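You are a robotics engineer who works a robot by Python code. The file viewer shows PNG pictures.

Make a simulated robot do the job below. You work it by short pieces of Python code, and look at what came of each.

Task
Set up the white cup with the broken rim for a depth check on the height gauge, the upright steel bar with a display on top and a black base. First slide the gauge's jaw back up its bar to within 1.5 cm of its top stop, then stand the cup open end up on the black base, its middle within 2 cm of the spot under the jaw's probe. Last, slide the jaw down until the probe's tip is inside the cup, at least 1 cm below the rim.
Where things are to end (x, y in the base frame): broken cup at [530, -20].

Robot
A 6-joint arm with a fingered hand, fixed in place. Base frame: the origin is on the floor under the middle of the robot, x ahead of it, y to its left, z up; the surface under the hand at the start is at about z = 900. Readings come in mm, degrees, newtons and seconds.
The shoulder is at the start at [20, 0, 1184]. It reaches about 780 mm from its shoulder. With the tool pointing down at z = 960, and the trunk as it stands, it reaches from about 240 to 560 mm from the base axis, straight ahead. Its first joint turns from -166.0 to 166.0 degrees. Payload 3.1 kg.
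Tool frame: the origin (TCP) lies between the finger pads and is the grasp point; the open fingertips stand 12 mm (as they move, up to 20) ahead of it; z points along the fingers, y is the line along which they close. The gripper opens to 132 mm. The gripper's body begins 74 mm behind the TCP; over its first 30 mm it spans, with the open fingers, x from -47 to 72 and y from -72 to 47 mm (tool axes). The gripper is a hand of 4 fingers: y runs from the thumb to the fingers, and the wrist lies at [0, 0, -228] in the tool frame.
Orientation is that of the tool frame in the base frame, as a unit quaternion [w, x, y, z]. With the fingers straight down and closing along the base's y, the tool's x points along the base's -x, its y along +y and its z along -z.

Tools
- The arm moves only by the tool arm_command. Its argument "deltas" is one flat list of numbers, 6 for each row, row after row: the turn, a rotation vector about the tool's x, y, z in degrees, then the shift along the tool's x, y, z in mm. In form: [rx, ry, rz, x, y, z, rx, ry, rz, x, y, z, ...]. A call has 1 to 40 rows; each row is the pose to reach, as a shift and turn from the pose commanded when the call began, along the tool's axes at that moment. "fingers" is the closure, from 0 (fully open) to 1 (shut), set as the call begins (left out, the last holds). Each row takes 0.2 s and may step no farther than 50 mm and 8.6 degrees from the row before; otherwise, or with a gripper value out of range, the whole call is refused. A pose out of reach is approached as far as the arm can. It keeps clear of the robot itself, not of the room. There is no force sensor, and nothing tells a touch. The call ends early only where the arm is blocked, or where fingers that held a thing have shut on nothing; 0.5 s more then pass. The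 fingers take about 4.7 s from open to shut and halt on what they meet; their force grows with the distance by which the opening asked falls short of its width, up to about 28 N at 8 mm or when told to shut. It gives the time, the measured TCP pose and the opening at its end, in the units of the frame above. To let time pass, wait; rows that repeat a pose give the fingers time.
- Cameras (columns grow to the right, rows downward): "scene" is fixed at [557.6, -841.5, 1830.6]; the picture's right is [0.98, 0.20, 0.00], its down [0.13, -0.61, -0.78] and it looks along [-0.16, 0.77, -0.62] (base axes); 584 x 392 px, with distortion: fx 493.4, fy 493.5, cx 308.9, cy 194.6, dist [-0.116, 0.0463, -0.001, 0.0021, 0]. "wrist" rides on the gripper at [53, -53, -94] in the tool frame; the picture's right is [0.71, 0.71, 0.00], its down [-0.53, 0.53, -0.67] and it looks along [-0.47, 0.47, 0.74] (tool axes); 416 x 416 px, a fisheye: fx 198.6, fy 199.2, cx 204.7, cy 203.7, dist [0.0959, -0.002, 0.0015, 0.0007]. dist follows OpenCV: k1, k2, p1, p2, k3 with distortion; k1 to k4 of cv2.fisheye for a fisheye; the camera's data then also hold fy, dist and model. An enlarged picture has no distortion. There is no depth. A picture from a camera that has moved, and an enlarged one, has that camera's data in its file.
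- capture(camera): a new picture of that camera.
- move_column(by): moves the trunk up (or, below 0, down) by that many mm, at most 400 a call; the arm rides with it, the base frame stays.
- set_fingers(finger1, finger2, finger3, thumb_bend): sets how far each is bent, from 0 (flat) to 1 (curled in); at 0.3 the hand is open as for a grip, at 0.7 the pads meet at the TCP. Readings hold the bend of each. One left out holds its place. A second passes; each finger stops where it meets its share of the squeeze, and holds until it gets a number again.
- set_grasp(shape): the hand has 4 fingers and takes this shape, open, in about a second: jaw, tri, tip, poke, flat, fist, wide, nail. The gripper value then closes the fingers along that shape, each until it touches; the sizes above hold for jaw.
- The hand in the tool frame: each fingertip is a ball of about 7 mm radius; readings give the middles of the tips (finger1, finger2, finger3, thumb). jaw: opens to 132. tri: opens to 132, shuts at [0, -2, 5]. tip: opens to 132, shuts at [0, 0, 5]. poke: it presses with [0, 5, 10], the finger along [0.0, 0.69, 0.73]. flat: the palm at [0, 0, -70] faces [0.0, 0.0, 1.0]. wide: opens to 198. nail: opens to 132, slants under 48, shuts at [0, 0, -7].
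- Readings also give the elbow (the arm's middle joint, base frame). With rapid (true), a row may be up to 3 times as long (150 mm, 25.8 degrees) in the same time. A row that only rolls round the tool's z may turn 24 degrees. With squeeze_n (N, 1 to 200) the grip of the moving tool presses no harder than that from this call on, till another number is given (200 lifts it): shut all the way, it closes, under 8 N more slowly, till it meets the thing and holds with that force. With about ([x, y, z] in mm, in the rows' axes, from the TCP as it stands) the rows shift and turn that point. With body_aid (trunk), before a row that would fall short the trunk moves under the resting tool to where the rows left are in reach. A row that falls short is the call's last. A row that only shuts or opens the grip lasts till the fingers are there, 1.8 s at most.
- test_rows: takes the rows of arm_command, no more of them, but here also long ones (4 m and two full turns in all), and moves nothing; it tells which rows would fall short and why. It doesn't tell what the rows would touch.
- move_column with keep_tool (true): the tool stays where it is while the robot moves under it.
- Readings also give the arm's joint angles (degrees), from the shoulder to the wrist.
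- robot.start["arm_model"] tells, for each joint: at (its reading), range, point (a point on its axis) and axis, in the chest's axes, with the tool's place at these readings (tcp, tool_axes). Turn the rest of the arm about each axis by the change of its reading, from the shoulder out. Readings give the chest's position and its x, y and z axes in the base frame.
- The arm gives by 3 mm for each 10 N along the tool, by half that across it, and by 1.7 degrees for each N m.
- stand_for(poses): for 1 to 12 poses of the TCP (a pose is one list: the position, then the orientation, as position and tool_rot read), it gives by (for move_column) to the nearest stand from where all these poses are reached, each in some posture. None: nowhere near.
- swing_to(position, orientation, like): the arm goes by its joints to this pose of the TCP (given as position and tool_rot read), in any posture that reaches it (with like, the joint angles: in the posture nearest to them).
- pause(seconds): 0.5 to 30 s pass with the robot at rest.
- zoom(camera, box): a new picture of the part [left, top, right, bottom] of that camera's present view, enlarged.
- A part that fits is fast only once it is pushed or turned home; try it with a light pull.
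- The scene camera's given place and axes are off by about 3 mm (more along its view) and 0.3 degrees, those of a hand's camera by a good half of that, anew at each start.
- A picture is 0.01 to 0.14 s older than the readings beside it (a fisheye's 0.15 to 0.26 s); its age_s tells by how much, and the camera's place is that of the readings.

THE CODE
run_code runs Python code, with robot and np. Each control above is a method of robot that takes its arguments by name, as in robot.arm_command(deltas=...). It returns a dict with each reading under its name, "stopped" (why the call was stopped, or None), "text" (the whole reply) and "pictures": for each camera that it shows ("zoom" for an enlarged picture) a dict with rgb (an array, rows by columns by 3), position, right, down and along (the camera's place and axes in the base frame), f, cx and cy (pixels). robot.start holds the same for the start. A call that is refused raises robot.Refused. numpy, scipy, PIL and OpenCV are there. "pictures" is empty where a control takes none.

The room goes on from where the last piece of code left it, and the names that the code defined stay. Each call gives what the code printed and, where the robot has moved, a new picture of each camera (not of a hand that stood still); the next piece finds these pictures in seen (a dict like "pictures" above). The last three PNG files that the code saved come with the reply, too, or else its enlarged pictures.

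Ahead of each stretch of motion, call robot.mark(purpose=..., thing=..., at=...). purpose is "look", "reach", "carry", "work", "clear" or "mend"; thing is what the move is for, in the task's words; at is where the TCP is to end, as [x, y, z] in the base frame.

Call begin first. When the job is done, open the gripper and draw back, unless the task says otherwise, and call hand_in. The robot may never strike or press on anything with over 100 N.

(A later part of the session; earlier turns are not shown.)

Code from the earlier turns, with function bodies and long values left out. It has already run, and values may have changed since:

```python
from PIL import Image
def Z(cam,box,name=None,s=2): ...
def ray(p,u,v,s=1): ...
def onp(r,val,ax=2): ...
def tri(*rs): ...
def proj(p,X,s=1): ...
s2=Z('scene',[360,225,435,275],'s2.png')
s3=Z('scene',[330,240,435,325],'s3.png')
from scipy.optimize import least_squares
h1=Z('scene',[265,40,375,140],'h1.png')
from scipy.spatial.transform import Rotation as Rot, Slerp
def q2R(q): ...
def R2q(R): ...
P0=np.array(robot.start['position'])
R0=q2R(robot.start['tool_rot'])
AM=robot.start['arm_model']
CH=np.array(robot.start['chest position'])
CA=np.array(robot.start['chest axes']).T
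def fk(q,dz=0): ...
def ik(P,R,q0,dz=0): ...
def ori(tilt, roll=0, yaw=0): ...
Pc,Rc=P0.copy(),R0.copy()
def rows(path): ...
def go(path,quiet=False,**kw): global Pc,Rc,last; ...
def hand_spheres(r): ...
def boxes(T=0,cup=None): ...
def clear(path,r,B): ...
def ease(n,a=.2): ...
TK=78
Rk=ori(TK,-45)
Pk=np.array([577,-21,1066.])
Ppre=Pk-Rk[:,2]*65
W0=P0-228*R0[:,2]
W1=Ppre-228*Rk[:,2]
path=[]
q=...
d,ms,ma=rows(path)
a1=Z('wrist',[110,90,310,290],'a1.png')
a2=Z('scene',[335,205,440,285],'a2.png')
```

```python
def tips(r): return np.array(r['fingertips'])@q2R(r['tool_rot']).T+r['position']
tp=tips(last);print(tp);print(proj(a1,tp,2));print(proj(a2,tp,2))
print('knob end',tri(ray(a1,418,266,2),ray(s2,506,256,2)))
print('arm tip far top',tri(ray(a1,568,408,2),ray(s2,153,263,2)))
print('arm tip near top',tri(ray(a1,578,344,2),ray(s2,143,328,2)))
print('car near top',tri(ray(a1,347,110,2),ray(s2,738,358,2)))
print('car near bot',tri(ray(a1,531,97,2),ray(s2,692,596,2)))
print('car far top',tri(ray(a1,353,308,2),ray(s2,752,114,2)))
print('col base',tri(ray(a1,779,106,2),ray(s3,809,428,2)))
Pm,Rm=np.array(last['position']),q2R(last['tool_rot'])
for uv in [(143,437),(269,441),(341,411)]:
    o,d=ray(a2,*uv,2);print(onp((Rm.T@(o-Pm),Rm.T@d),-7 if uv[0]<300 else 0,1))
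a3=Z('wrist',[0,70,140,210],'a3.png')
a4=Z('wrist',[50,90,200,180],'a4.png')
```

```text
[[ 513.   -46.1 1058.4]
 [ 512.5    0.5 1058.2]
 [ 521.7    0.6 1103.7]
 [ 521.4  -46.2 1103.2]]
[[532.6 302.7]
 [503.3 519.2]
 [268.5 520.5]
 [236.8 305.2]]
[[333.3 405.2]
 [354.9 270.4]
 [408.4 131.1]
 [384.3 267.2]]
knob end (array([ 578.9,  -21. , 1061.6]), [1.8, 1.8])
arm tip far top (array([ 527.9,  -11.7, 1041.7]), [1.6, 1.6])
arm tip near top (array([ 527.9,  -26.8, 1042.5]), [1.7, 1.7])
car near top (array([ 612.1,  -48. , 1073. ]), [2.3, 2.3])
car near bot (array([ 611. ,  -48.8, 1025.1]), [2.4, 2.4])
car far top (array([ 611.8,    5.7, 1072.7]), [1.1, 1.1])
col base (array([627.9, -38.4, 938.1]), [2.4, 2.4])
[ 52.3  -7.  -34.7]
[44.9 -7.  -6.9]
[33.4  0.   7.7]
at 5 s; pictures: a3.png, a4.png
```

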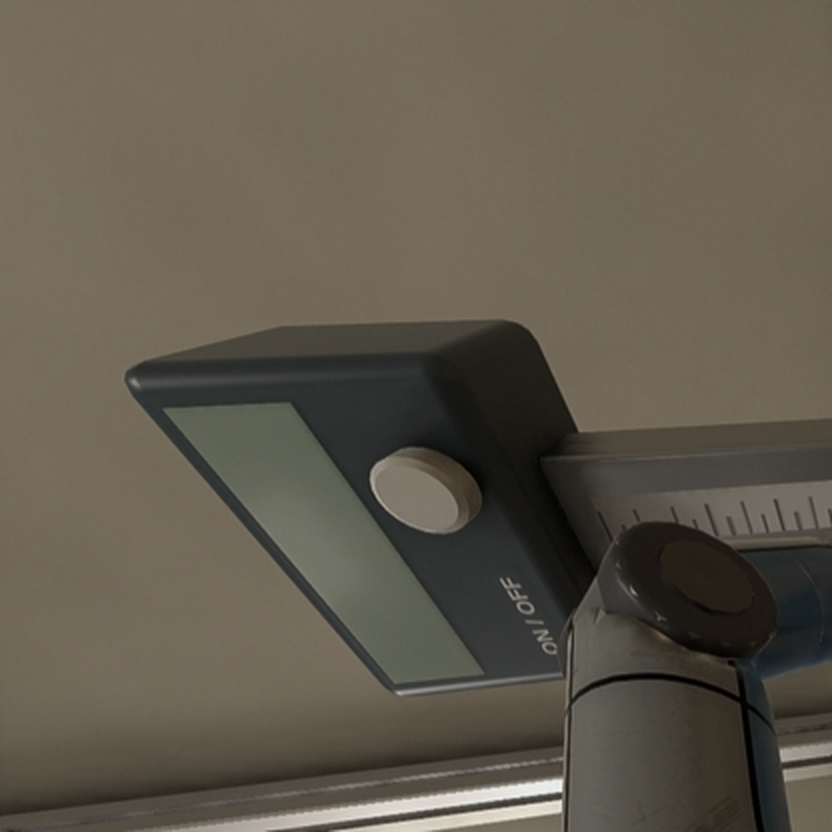

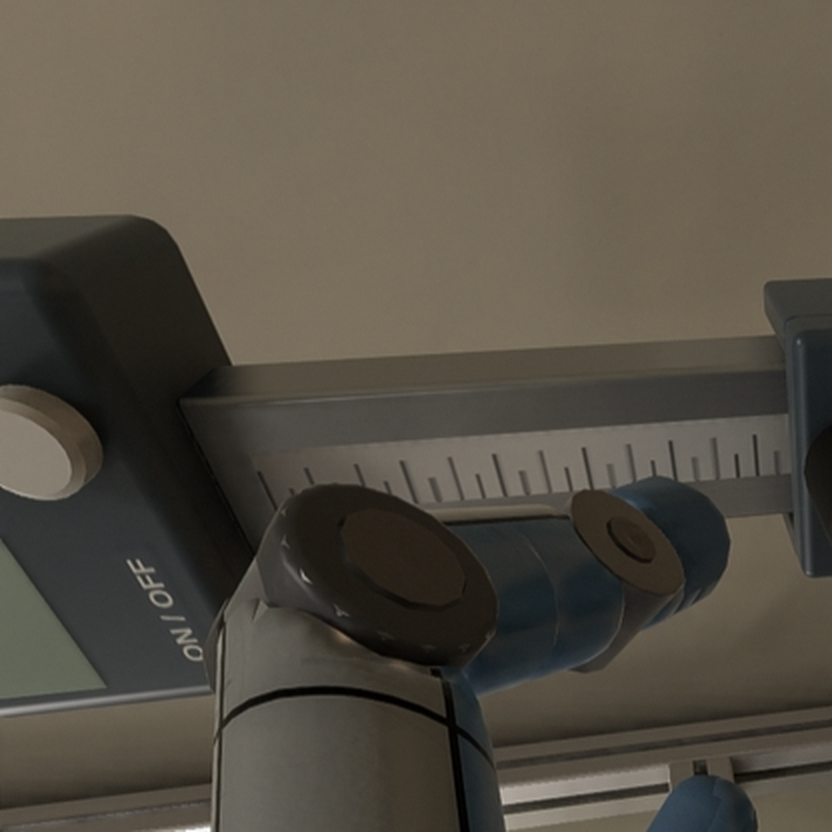

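```python
print('disp bottom',onp(ray(a4,181,400,2),626.5,0),'car top',onp(ray(a1,343,110,2),609,0))
off=np.array(last['position'])-Pc
Pk=np.array([581.5,-21.3,1064.3])
def line(P1,n,R1=None,a=.25):
    P1=np.array(P1,float);R1=Rc if R1 is None else R1
    sl=Slerp([0,1],Rot.from_matrix([Rc,R1]))
    return [(Pc+(P1-Pc)*s,sl(min(s,1)).as_matrix()) for s in ease(n,a)]
robot.mark(purpose='reach',thing="gauge's jaw",at=Pk.tolist())
go(line(Pk-off,7))
a1=Z('wrist',[110,110,310,310],'a1.png')
a2=Z('scene',[360,215,435,275],'a2.png')
```

```text
disp bottom [ 626.5  -41.  1199.1] car top [ 609.   -50.4 1072.8]
t: 7.2
position: [579.9, -21.4, 1062.9]
tool_rot: [0.582, -0.295, 0.718, -0.243]
finger_gap: 52.3
shape: jaw
bend: [0.54, 0.54, 0.54, 0.54]
fingertips: [[32.7, -0.4, 5.5], [0.0, 32.8, 4.8], [-32.9, 0.1, 4.5], [0.5, -32.6, 4.6]]
joint angles: [3.6, 44.6, 0.0, 116.3, -3.8, -59.3, -133.7]
elbow: [236.8, -15.3, 1357.4]
joints allow a turn about the tool's z of: [300.0, -30.0]
trunk travel left (down, up): [-308.0, 77.0]
chest position: [0.9, 1.9, 1182.5]
chest axes: [[1.0, 0.0, -0.0013], [0.0, 1.0, -0.0007], [0.0013, 0.0007, 1.0]]
stopped None err [-2.6 -1.8  1. ] rot err [ 0.  -0.2 -0.3]
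at 7 s; pictures: scene, wrist, a1.png, a2.png
```

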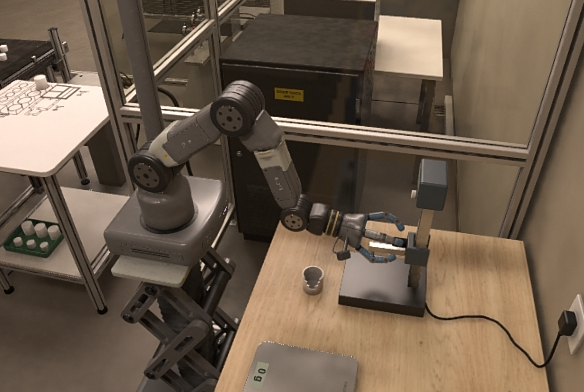

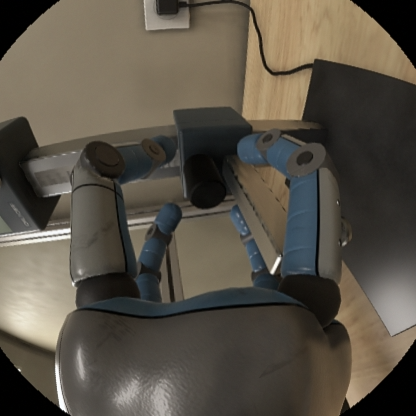

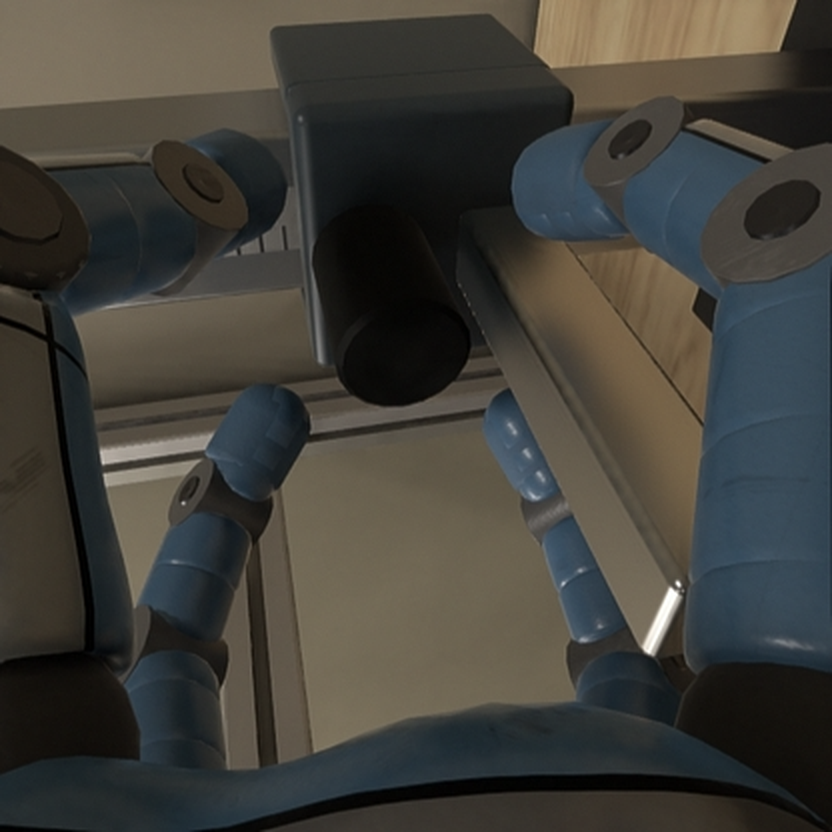

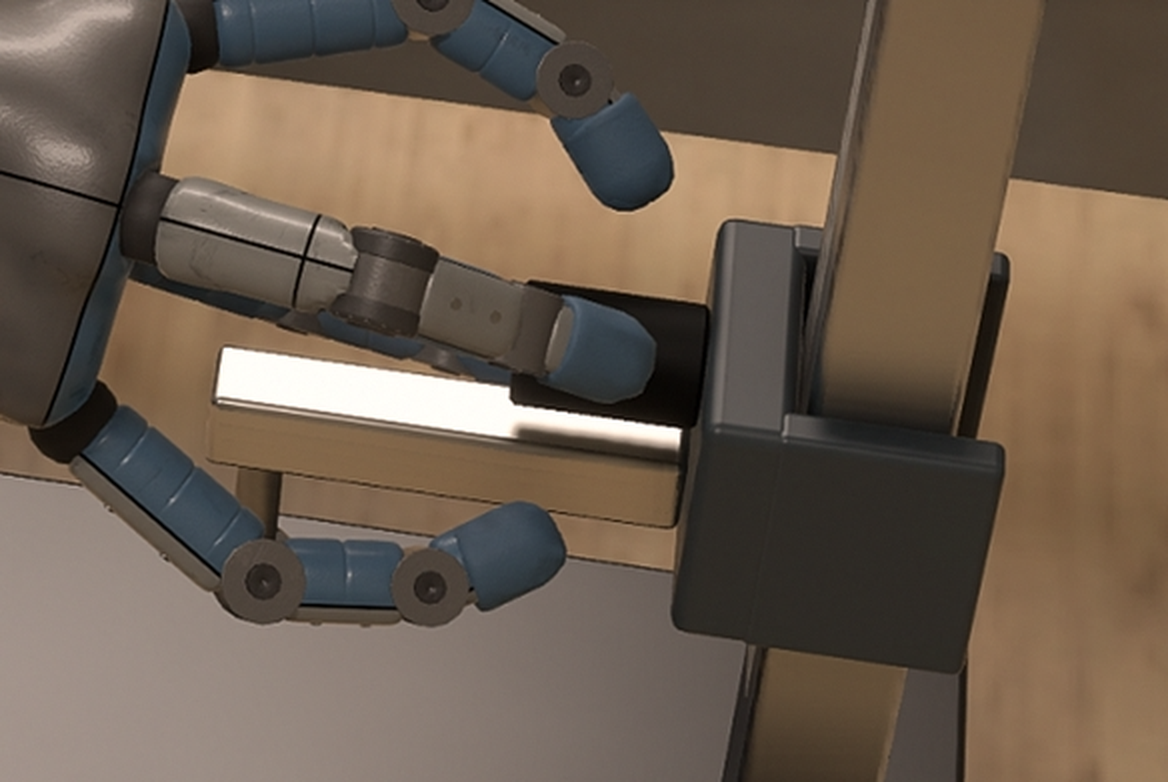

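```python
P1=Pc+[3,0,0.8]
go([(Pc+(P1-Pc)*.5,Rc),(P1,Rc),(P1,Rc),(P1,Rc),(P1,Rc),(P1,Rc)],fingers=1.0)
G0=last
a1=Z('wrist',[130,110,290,270],'a1.png')
a2=Z('scene',[360,215,435,275],'a2.png')
```

```text
t: 9.3
position: [585.2, -21.1, 1065.4]
tool_rot: [0.583, -0.296, 0.716, -0.243]
finger_gap: 16.7
shape: jaw
bend: [0.66, 0.65, 0.66, 0.65]
fingertips: [[13.5, -0.6, 5.3], [-0.8, 15.3, 5.3], [-14.0, 0.6, 4.4], [0.4, -12.4, 4.3]]
joint angles: [3.5, 44.8, 0.0, 115.4, -3.7, -58.7, -133.7]
elbow: [235.4, -11.8, 1355.7]
joints allow a turn about the tool's z of: [300.0, -30.0]
trunk travel left (down, up): [-308.0, 77.0]
chest position: [3.0, 1.0, 1183.2]
chest axes: [[1.0, 0.0, -0.0017], [0.0, 1.0, -0.0005], [0.0017, 0.0005, 1.0]]
stopped None err [-0.3 -1.5  2.7] rot err [-0.1 -0.4 -0.1]
at 9 s; pictures: scene, wrist, a1.png, a2.png
```

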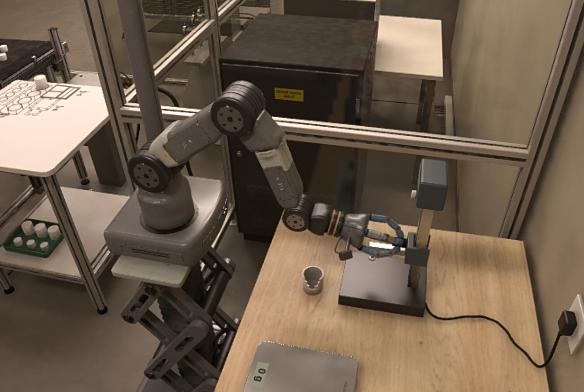

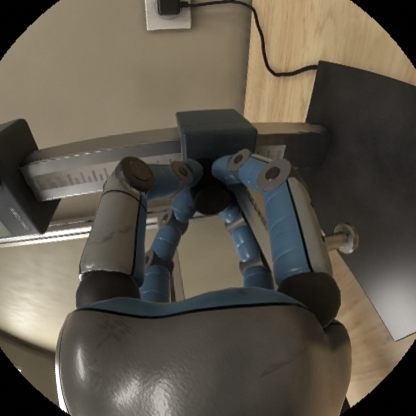

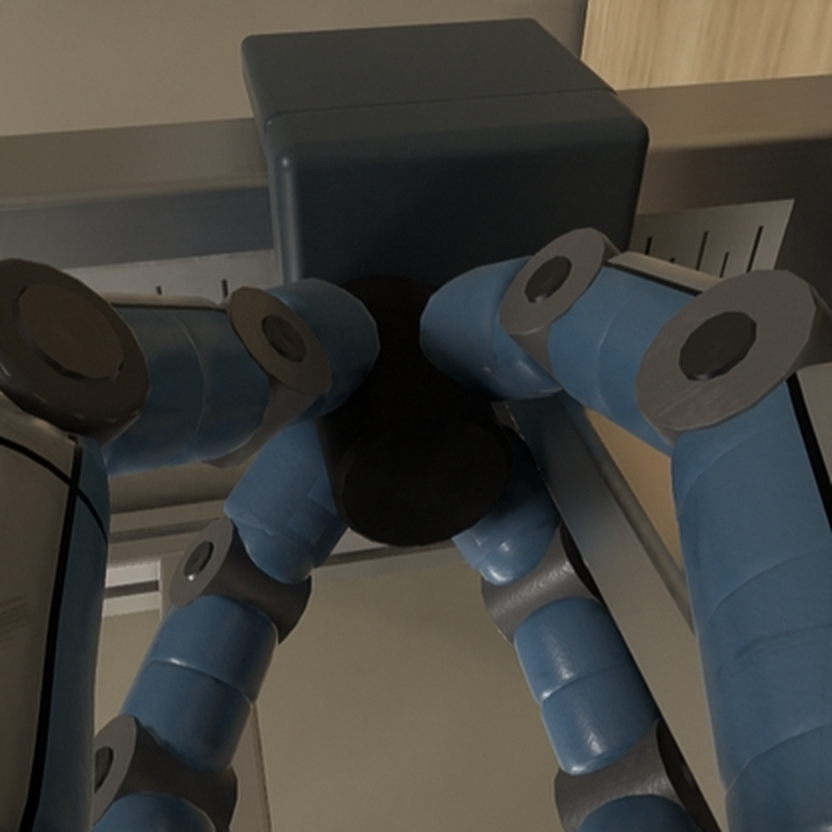

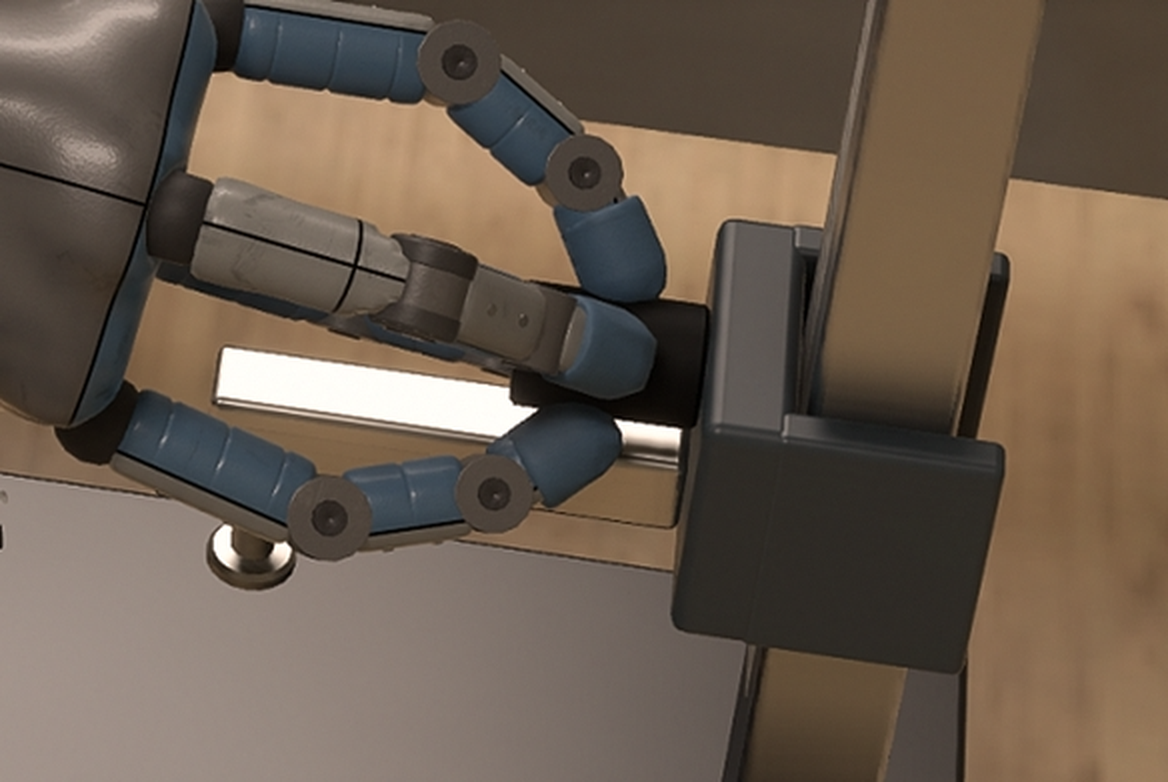

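```python
Pg=Pc.copy()
ref=Z('scene',[330,190,450,325])
robot.mark(purpose='work',thing="gauge's jaw",at=[584,-21,1185])
go(line(Pg+[0,0,70],10))
b1=Z('scene',[330,190,450,325],'b1.png')
b2=Z('wrist',[40,70,300,250],'b2.png')
```

```text
t: 11.9
position: [583.5, -21.1, 1133.7]
tool_rot: [0.582, -0.295, 0.718, -0.242]
finger_gap: 12.3
shape: jaw
bend: [0.71, 0.71, 0.71, 0.68]
fingertips: [[8.0, 0.2, 2.9], [0.0, 7.6, 2.0], [-7.4, -0.2, 2.1], [0.1, -3.2, 0.5]]
joint angles: [3.5, 32.2, 0.0, 117.7, -4.3, -48.1, -132.7]
elbow: [191.8, -10.8, 1397.7]
joints allow a turn about the tool's z of: [300.0, -40.0]
trunk travel left (down, up): [-308.0, 77.0]
chest position: [2.7, 1.0, 1183.3]
chest axes: [[1.0, 0.0, -0.0016], [0.0, 1.0, -0.0006], [0.0016, 0.0006, 1.0]]
stopped None err [-2.  -1.5  1. ] rot err [ 0.1 -0.2 -0.3]
at 12 s; pictures: scene, wrist, b1.png, b2.png
```

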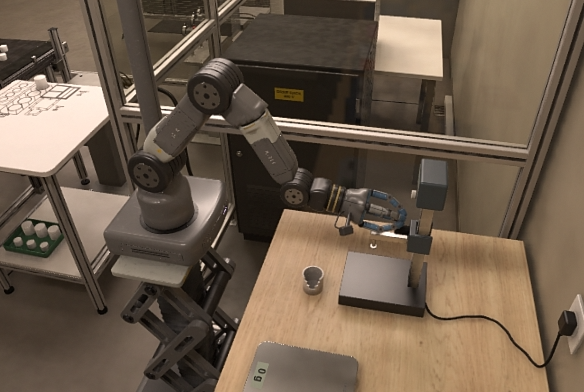

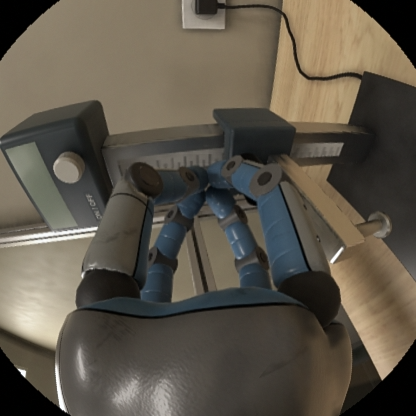

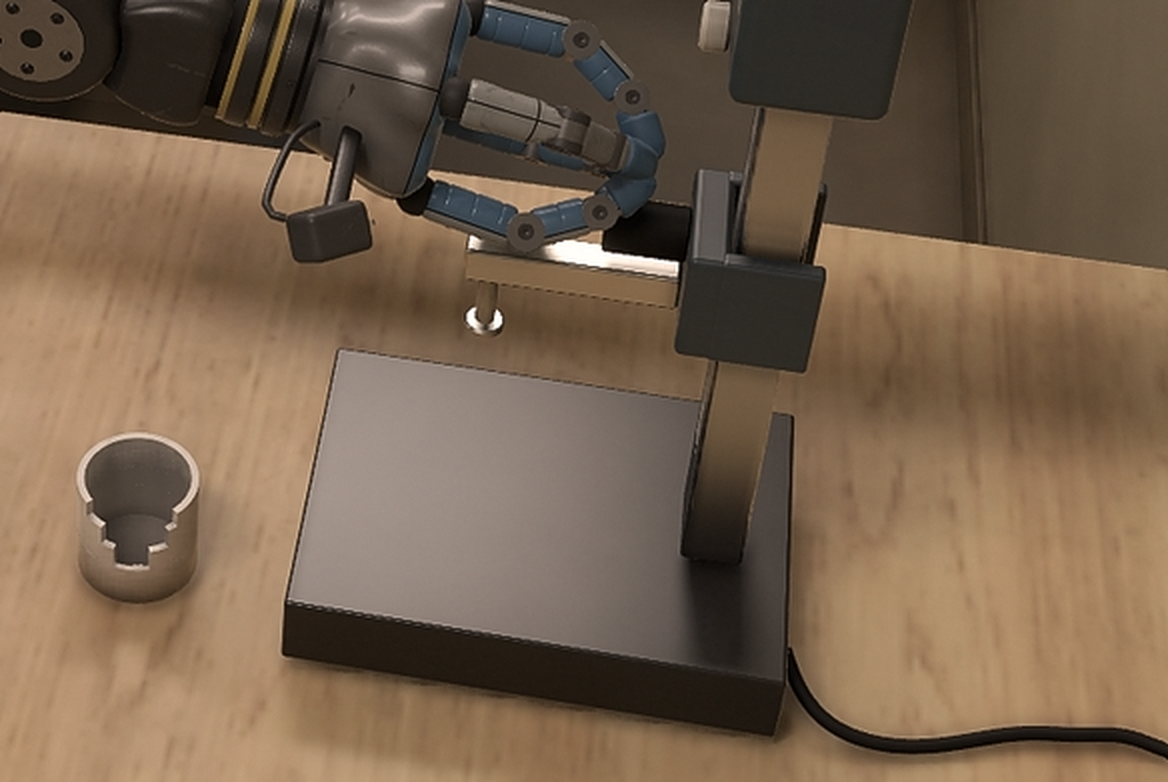

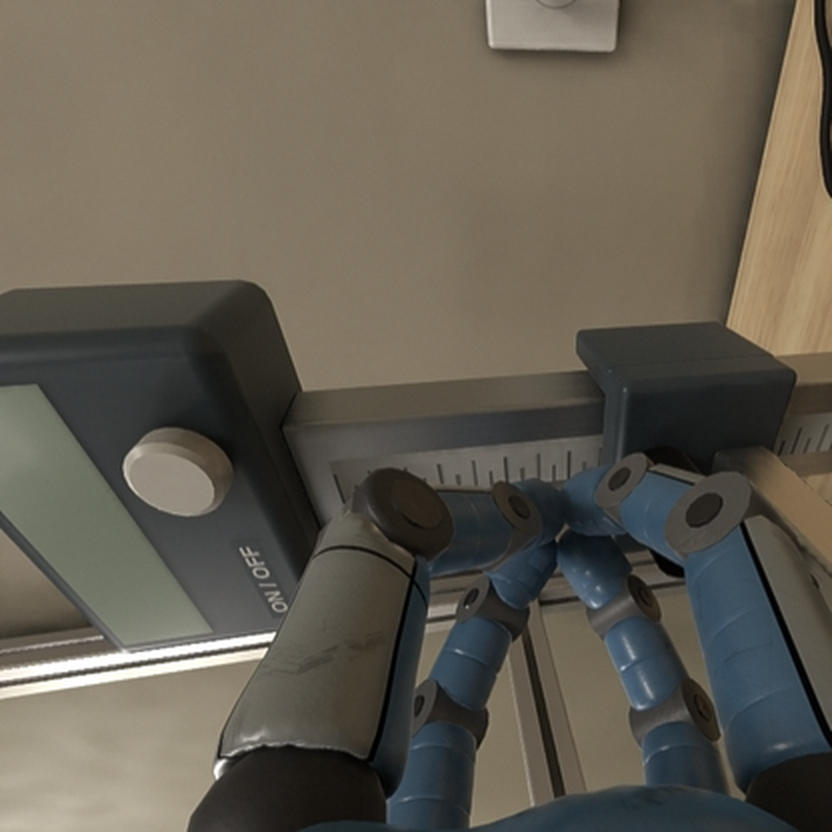

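```python
c1=Z('scene',[360,210,435,270],'c1.png')
print('probe',onp(ray(b1,484,319,2),-21,1))
print('car bot',onp(ray(b1,676,351,2),-50,1))
print('car top wrist',onp(ray(b2,620,385,2),609,0),onp(ray(b2,284,428,2),626.5,0))
dd=np.abs(ref['rgb'].astype(int)-b1['rgb'].astype(int)).clip(0,63).astype(np.uint8)*4
Image.fromarray(dd).resize((1168,782)).save('dd.png')
c2=Z('wrist',[190,80,400,280],'c2.png')
```

```text
probe [ 536.9  -21.  1042.5]
car bot [ 611.  -50. 1068.]
car top wrist [ 609.   -49.  1111.7] [ 626.5  -37.8 1200.6]
at 12 s; pictures: c1.png, dd.png, c2.png
```

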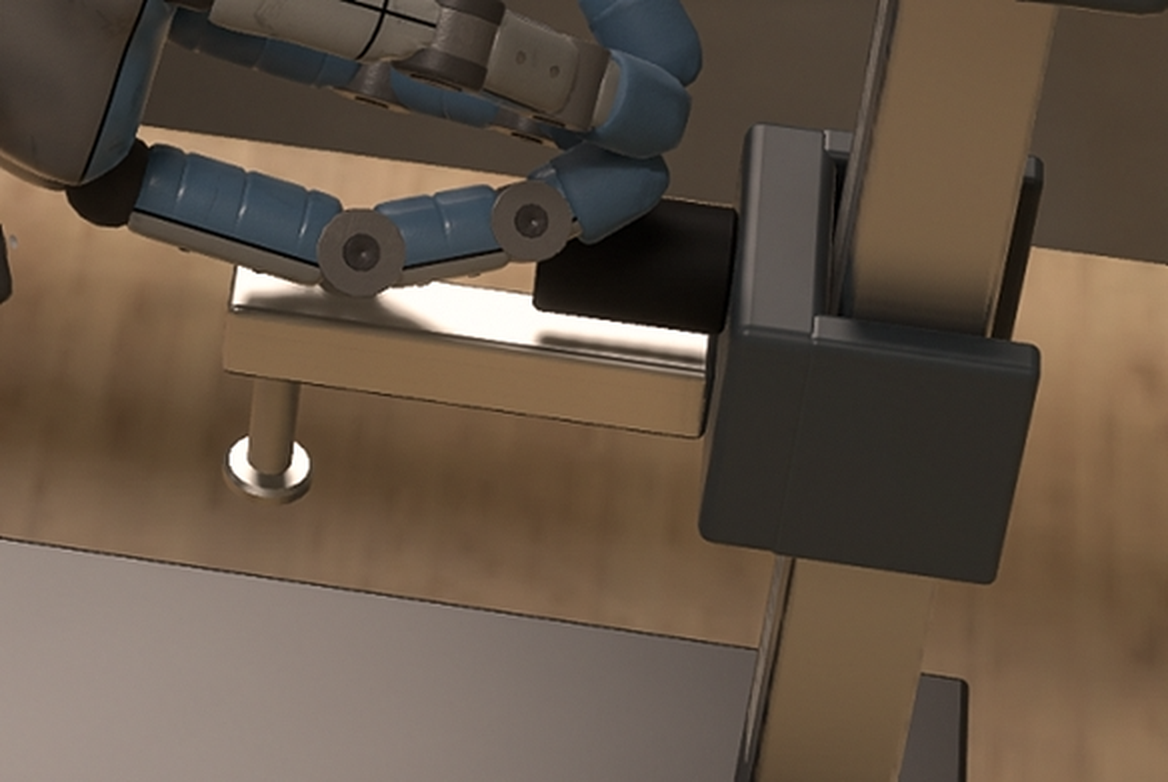

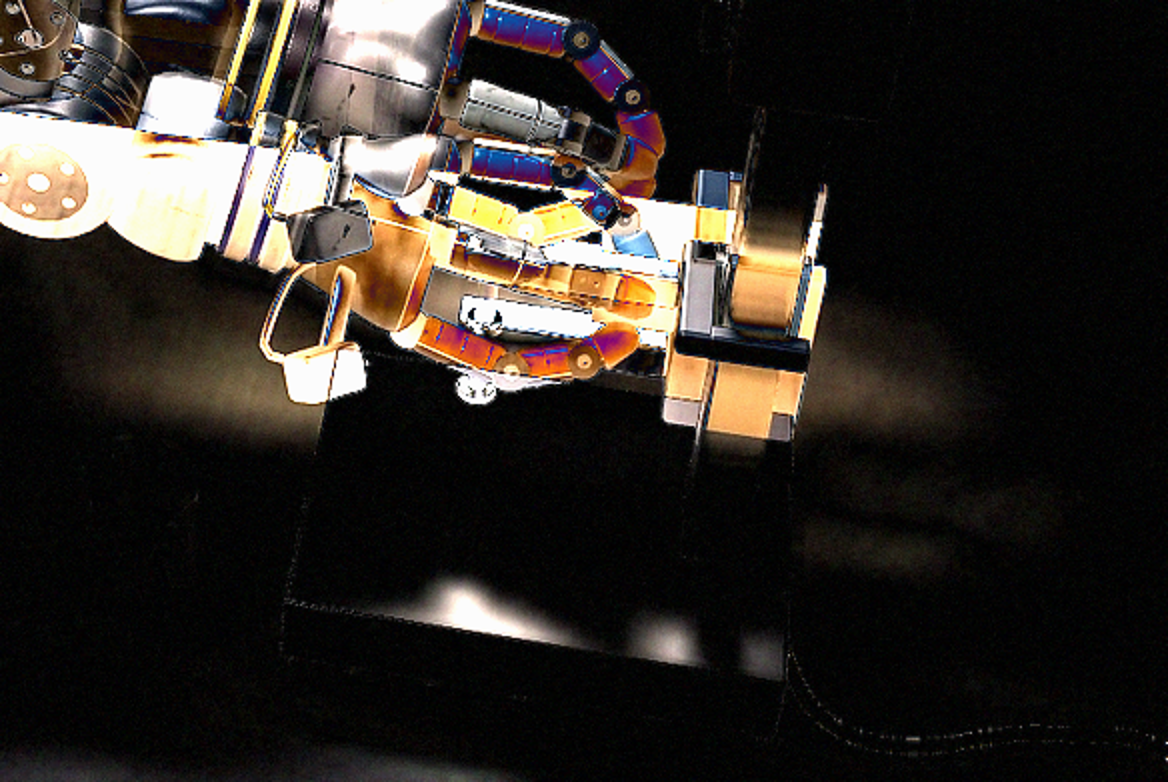

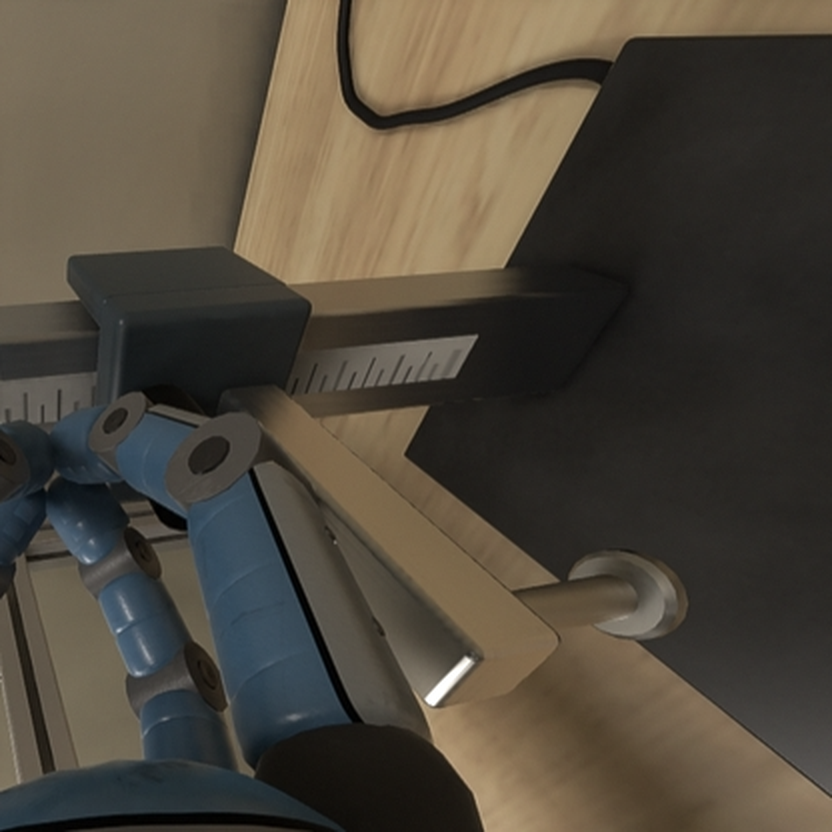

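```python
robot.mark(purpose='mend',thing="gauge's jaw",at=[584,-21,1103])
P1=Pg+[0.5,0,38.5]
go([(Pc,Rc)]+line(P1,6),fingers=0.66)
go([(Pc,Rc)],fingers=1.0)
G1=last
c0=Z('scene',[360,210,435,270],'c1.png')
c2=Z('wrist',[130,110,290,270],'c2.png')
```

```text
t: 14.6
position: [583.6, -20.8, 1102.5]
tool_rot: [0.582, -0.295, 0.718, -0.242]
finger_gap: 43.0
shape: jaw
bend: [0.57, 0.56, 0.56, 0.57]
fingertips: [[29.4, -0.3, 6.6], [0.2, 29.3, 4.8], [-29.1, 0.2, 5.6], [0.2, -28.9, 6.0]]
joint angles: [3.5, 37.7, 0.0, 117.1, -4.0, -53.1, -133.2]
elbow: [214.7, -12.4, 1381.5]
joints allow a turn about the tool's z of: [300.0, -40.0]
trunk travel left (down, up): [-308.0, 77.0]
chest position: [2.5, 1.1, 1183.1]
chest axes: [[1.0, 0.0, -0.0013], [0.0, 1.0, -0.0007], [0.0013, 0.0007, 1.0]]
stopped None err [-2.4 -1.2  1.3] rot err [ 0.1 -0.2 -0.3]
t: 16.3
position: [585.2, -21.1, 1103.0]
tool_rot: [0.583, -0.295, 0.717, -0.243]
finger_gap: 15.4
shape: jaw
bend: [0.65, 0.65, 0.66, 0.66]
fingertips: [[14.7, 0.0, 5.5], [0.4, 16.2, 4.6], [-14.2, -0.6, 4.0], [-0.3, -13.0, 6.0]]
joint angles: [3.5, 37.7, 0.0, 117.0, -4.0, -53.2, -133.2]
elbow: [214.7, -12.4, 1381.5]
joints allow a turn about the tool's z of: [300.0, -40.0]
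trunk travel left (down, up): [-308.0, 77.0]
chest position: [3.0, 1.1, 1183.1]
chest axes: [[1.0, 0.0, -0.0017], [0.0, 1.0, -0.0006], [0.0017, 0.0006, 1.0]]
stopped None err [-0.8 -1.5  1.8] rot err [ 0.  -0.3 -0.3]
at 16 s; pictures: scene, wrist, c1.png, c2.png
```

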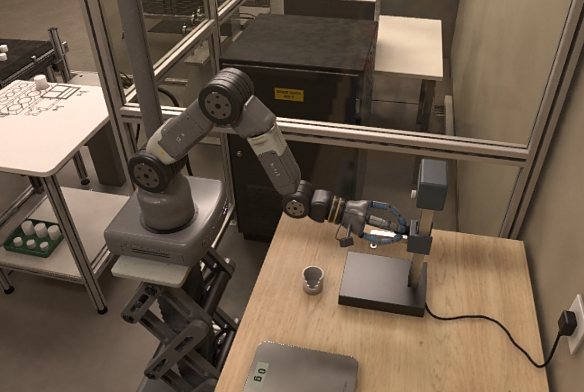

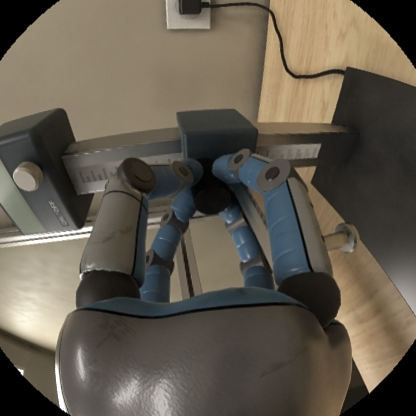

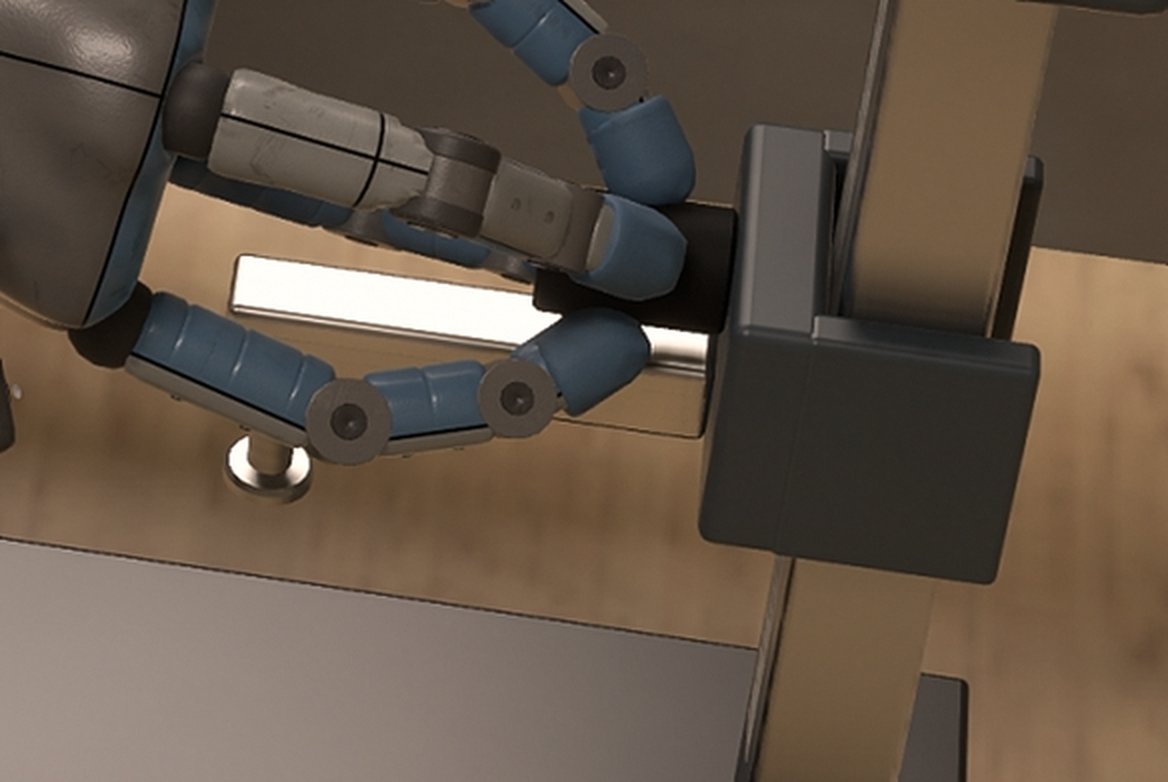

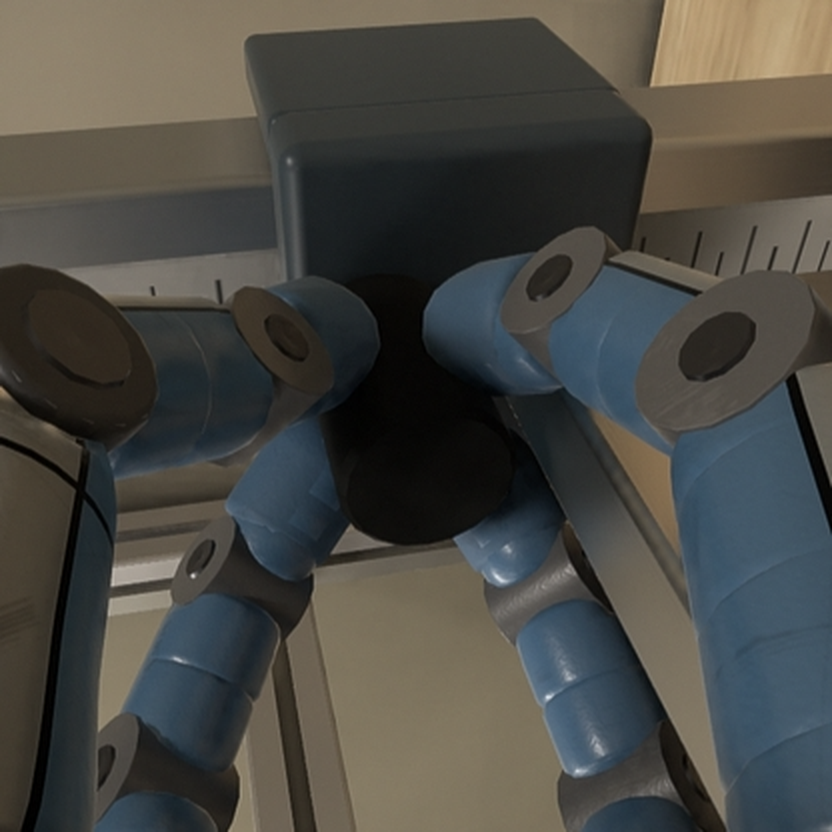

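```python
robot.mark(purpose='work',thing="gauge's jaw",at=[585,-21,1110])
go(line(Pc+[0,0,7],3))
c1=Z('scene',[360,210,435,270],'c1.png')
c2=Z('wrist',[130,110,290,270],'c2.png')
b3=Z('scene',[330,190,450,325])
dd=np.abs(b3['rgb'].astype(int)-b1['rgb'].astype(int)).clip(0,63).astype(np.uint8)*4
Image.fromarray(dd).resize((1168,782)).save('dd.png')
```

```text
t: 17.1
position: [585.5, -21.7, 1104.6]
tool_rot: [0.581, -0.294, 0.719, -0.242]
finger_gap: 15.5
shape: jaw
bend: [0.65, 0.65, 0.66, 0.66]
fingertips: [[14.3, 0.2, 4.4], [0.4, 16.2, 4.6], [-14.0, 0.0, 3.5], [0.7, -11.6, 4.5]]
joint angles: [3.4, 36.7, 0.0, 117.4, -3.8, -52.3, -133.3]
elbow: [212.2, -10.6, 1380.9]
joints allow a turn about the tool's z of: [300.0, -40.0]
trunk travel left (down, up): [-308.0, 77.0]
chest position: [3.7, 0.0, 1182.4]
chest axes: [[1.0, -0.0001, -0.0032], [0.0001, 1.0, -0.0002], [0.0032, 0.0002, 1.0]]
stopped None err [-0.5 -2.1 -3.6] rot err [ 0.1 -0.  -0.4]
at 17 s; pictures: scene, wrist, c1.png, c2.png, dd.png
```

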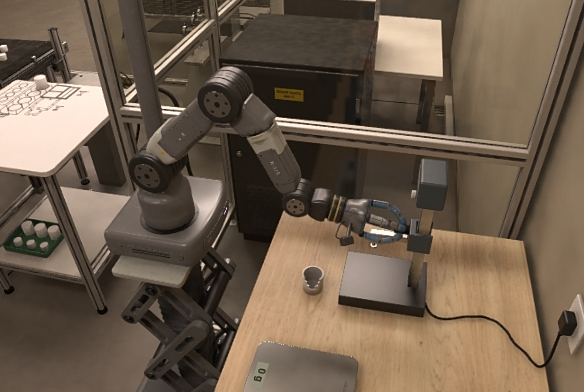

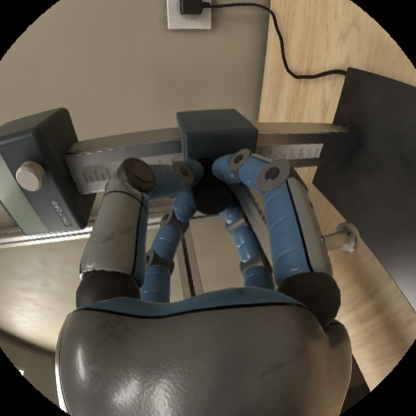

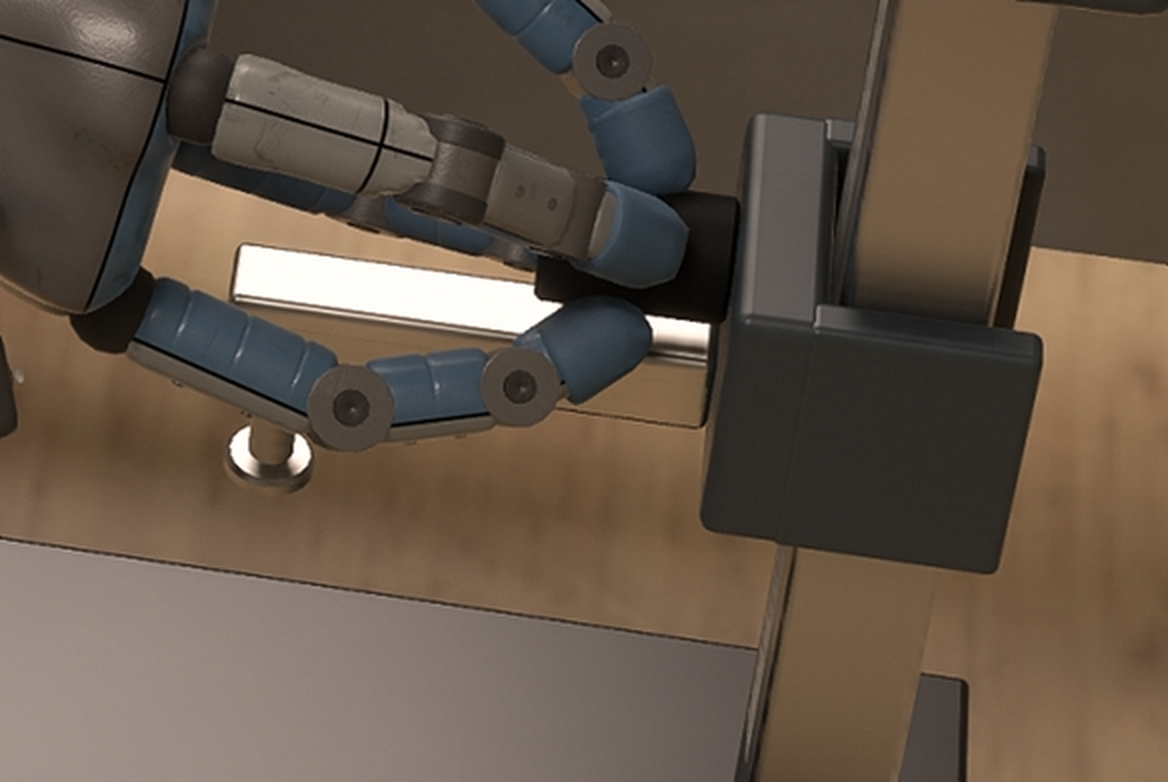

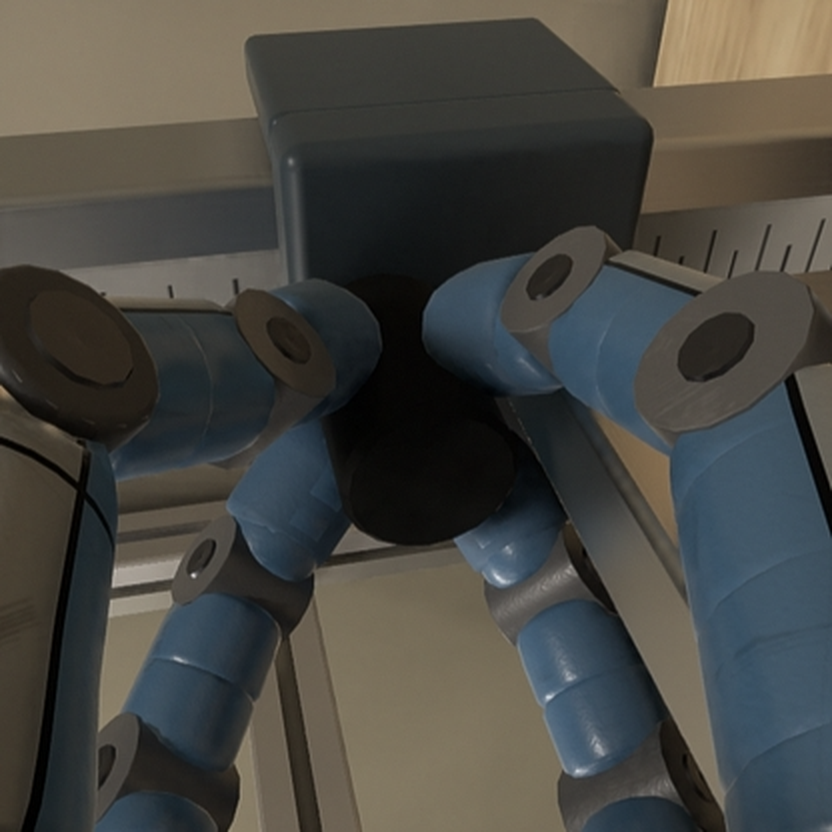

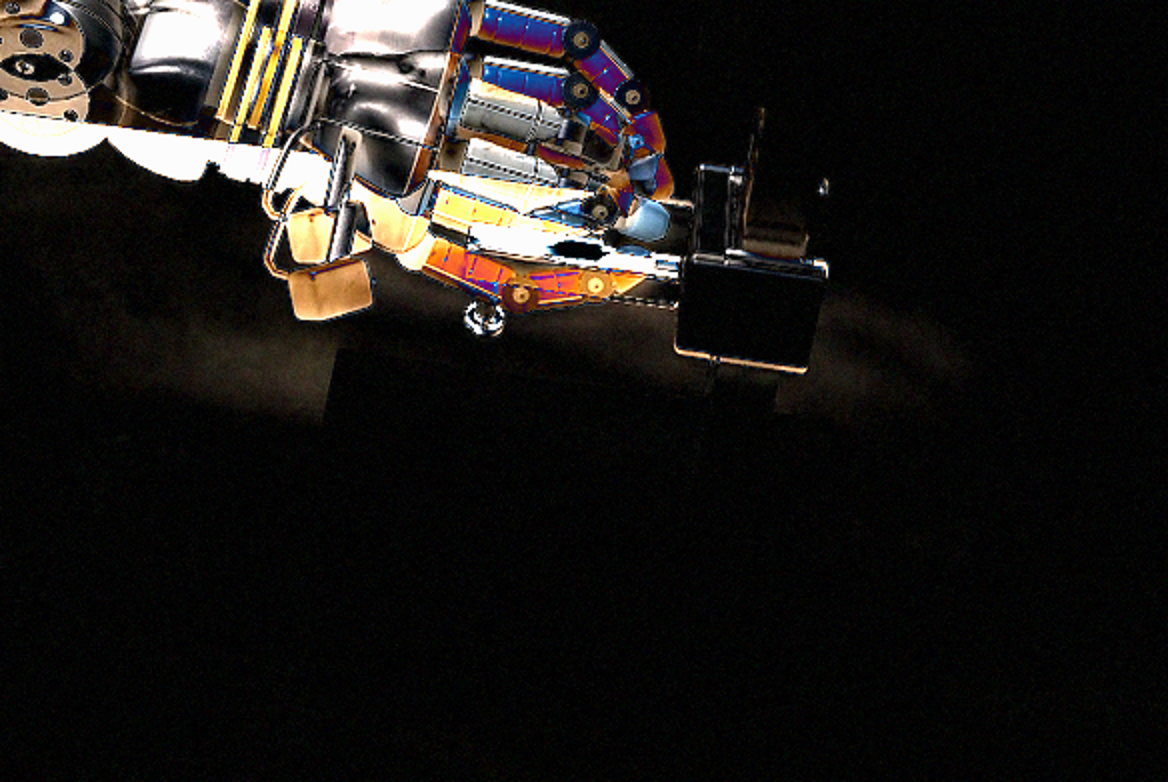

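```python
go(line(Pc+[0,0,6],3))
c1=Z('scene',[360,210,435,270],'c1.png')
c2=Z('wrist',[130,110,290,270],'c2.png')
b3=Z('scene',[330,190,450,325])
dd=np.abs(b3['rgb'].astype(int)-b1['rgb'].astype(int)).clip(0,63).astype(np.uint8)*4
Image.fromarray(dd).resize((1168,782)).save('dd.png')
```

```text
t: 18.1
position: [585.5, -21.8, 1105.1]
tool_rot: [0.577, -0.297, 0.722, -0.24]
finger_gap: 15.3
shape: jaw
bend: [0.65, 0.65, 0.67, 0.66]
fingertips: [[15.3, -0.5, 4.8], [0.4, 16.2, 4.6], [-13.0, 0.5, 4.0], [0.7, -11.6, 4.5]]
joint angles: [3.5, 36.0, 0.0, 117.7, -4.0, -51.2, -133.1]
elbow: [209.6, -11.0, 1387.7]
joints allow a turn about the tool's z of: [300.0, -40.0]
trunk travel left (down, up): [-308.0, 77.0]
chest position: [5.7, 0.4, 1183.1]
chest axes: [[1.0, 0.0, -0.0046], [0.0, 1.0, -0.0005], [0.0046, 0.0005, 1.0]]
stopped None err [-0.5 -2.2 -9.1] rot err [ 0.1  0.6 -0.2]
at 18 s; pictures: scene, wrist, c1.png, c2.png, dd.png
```

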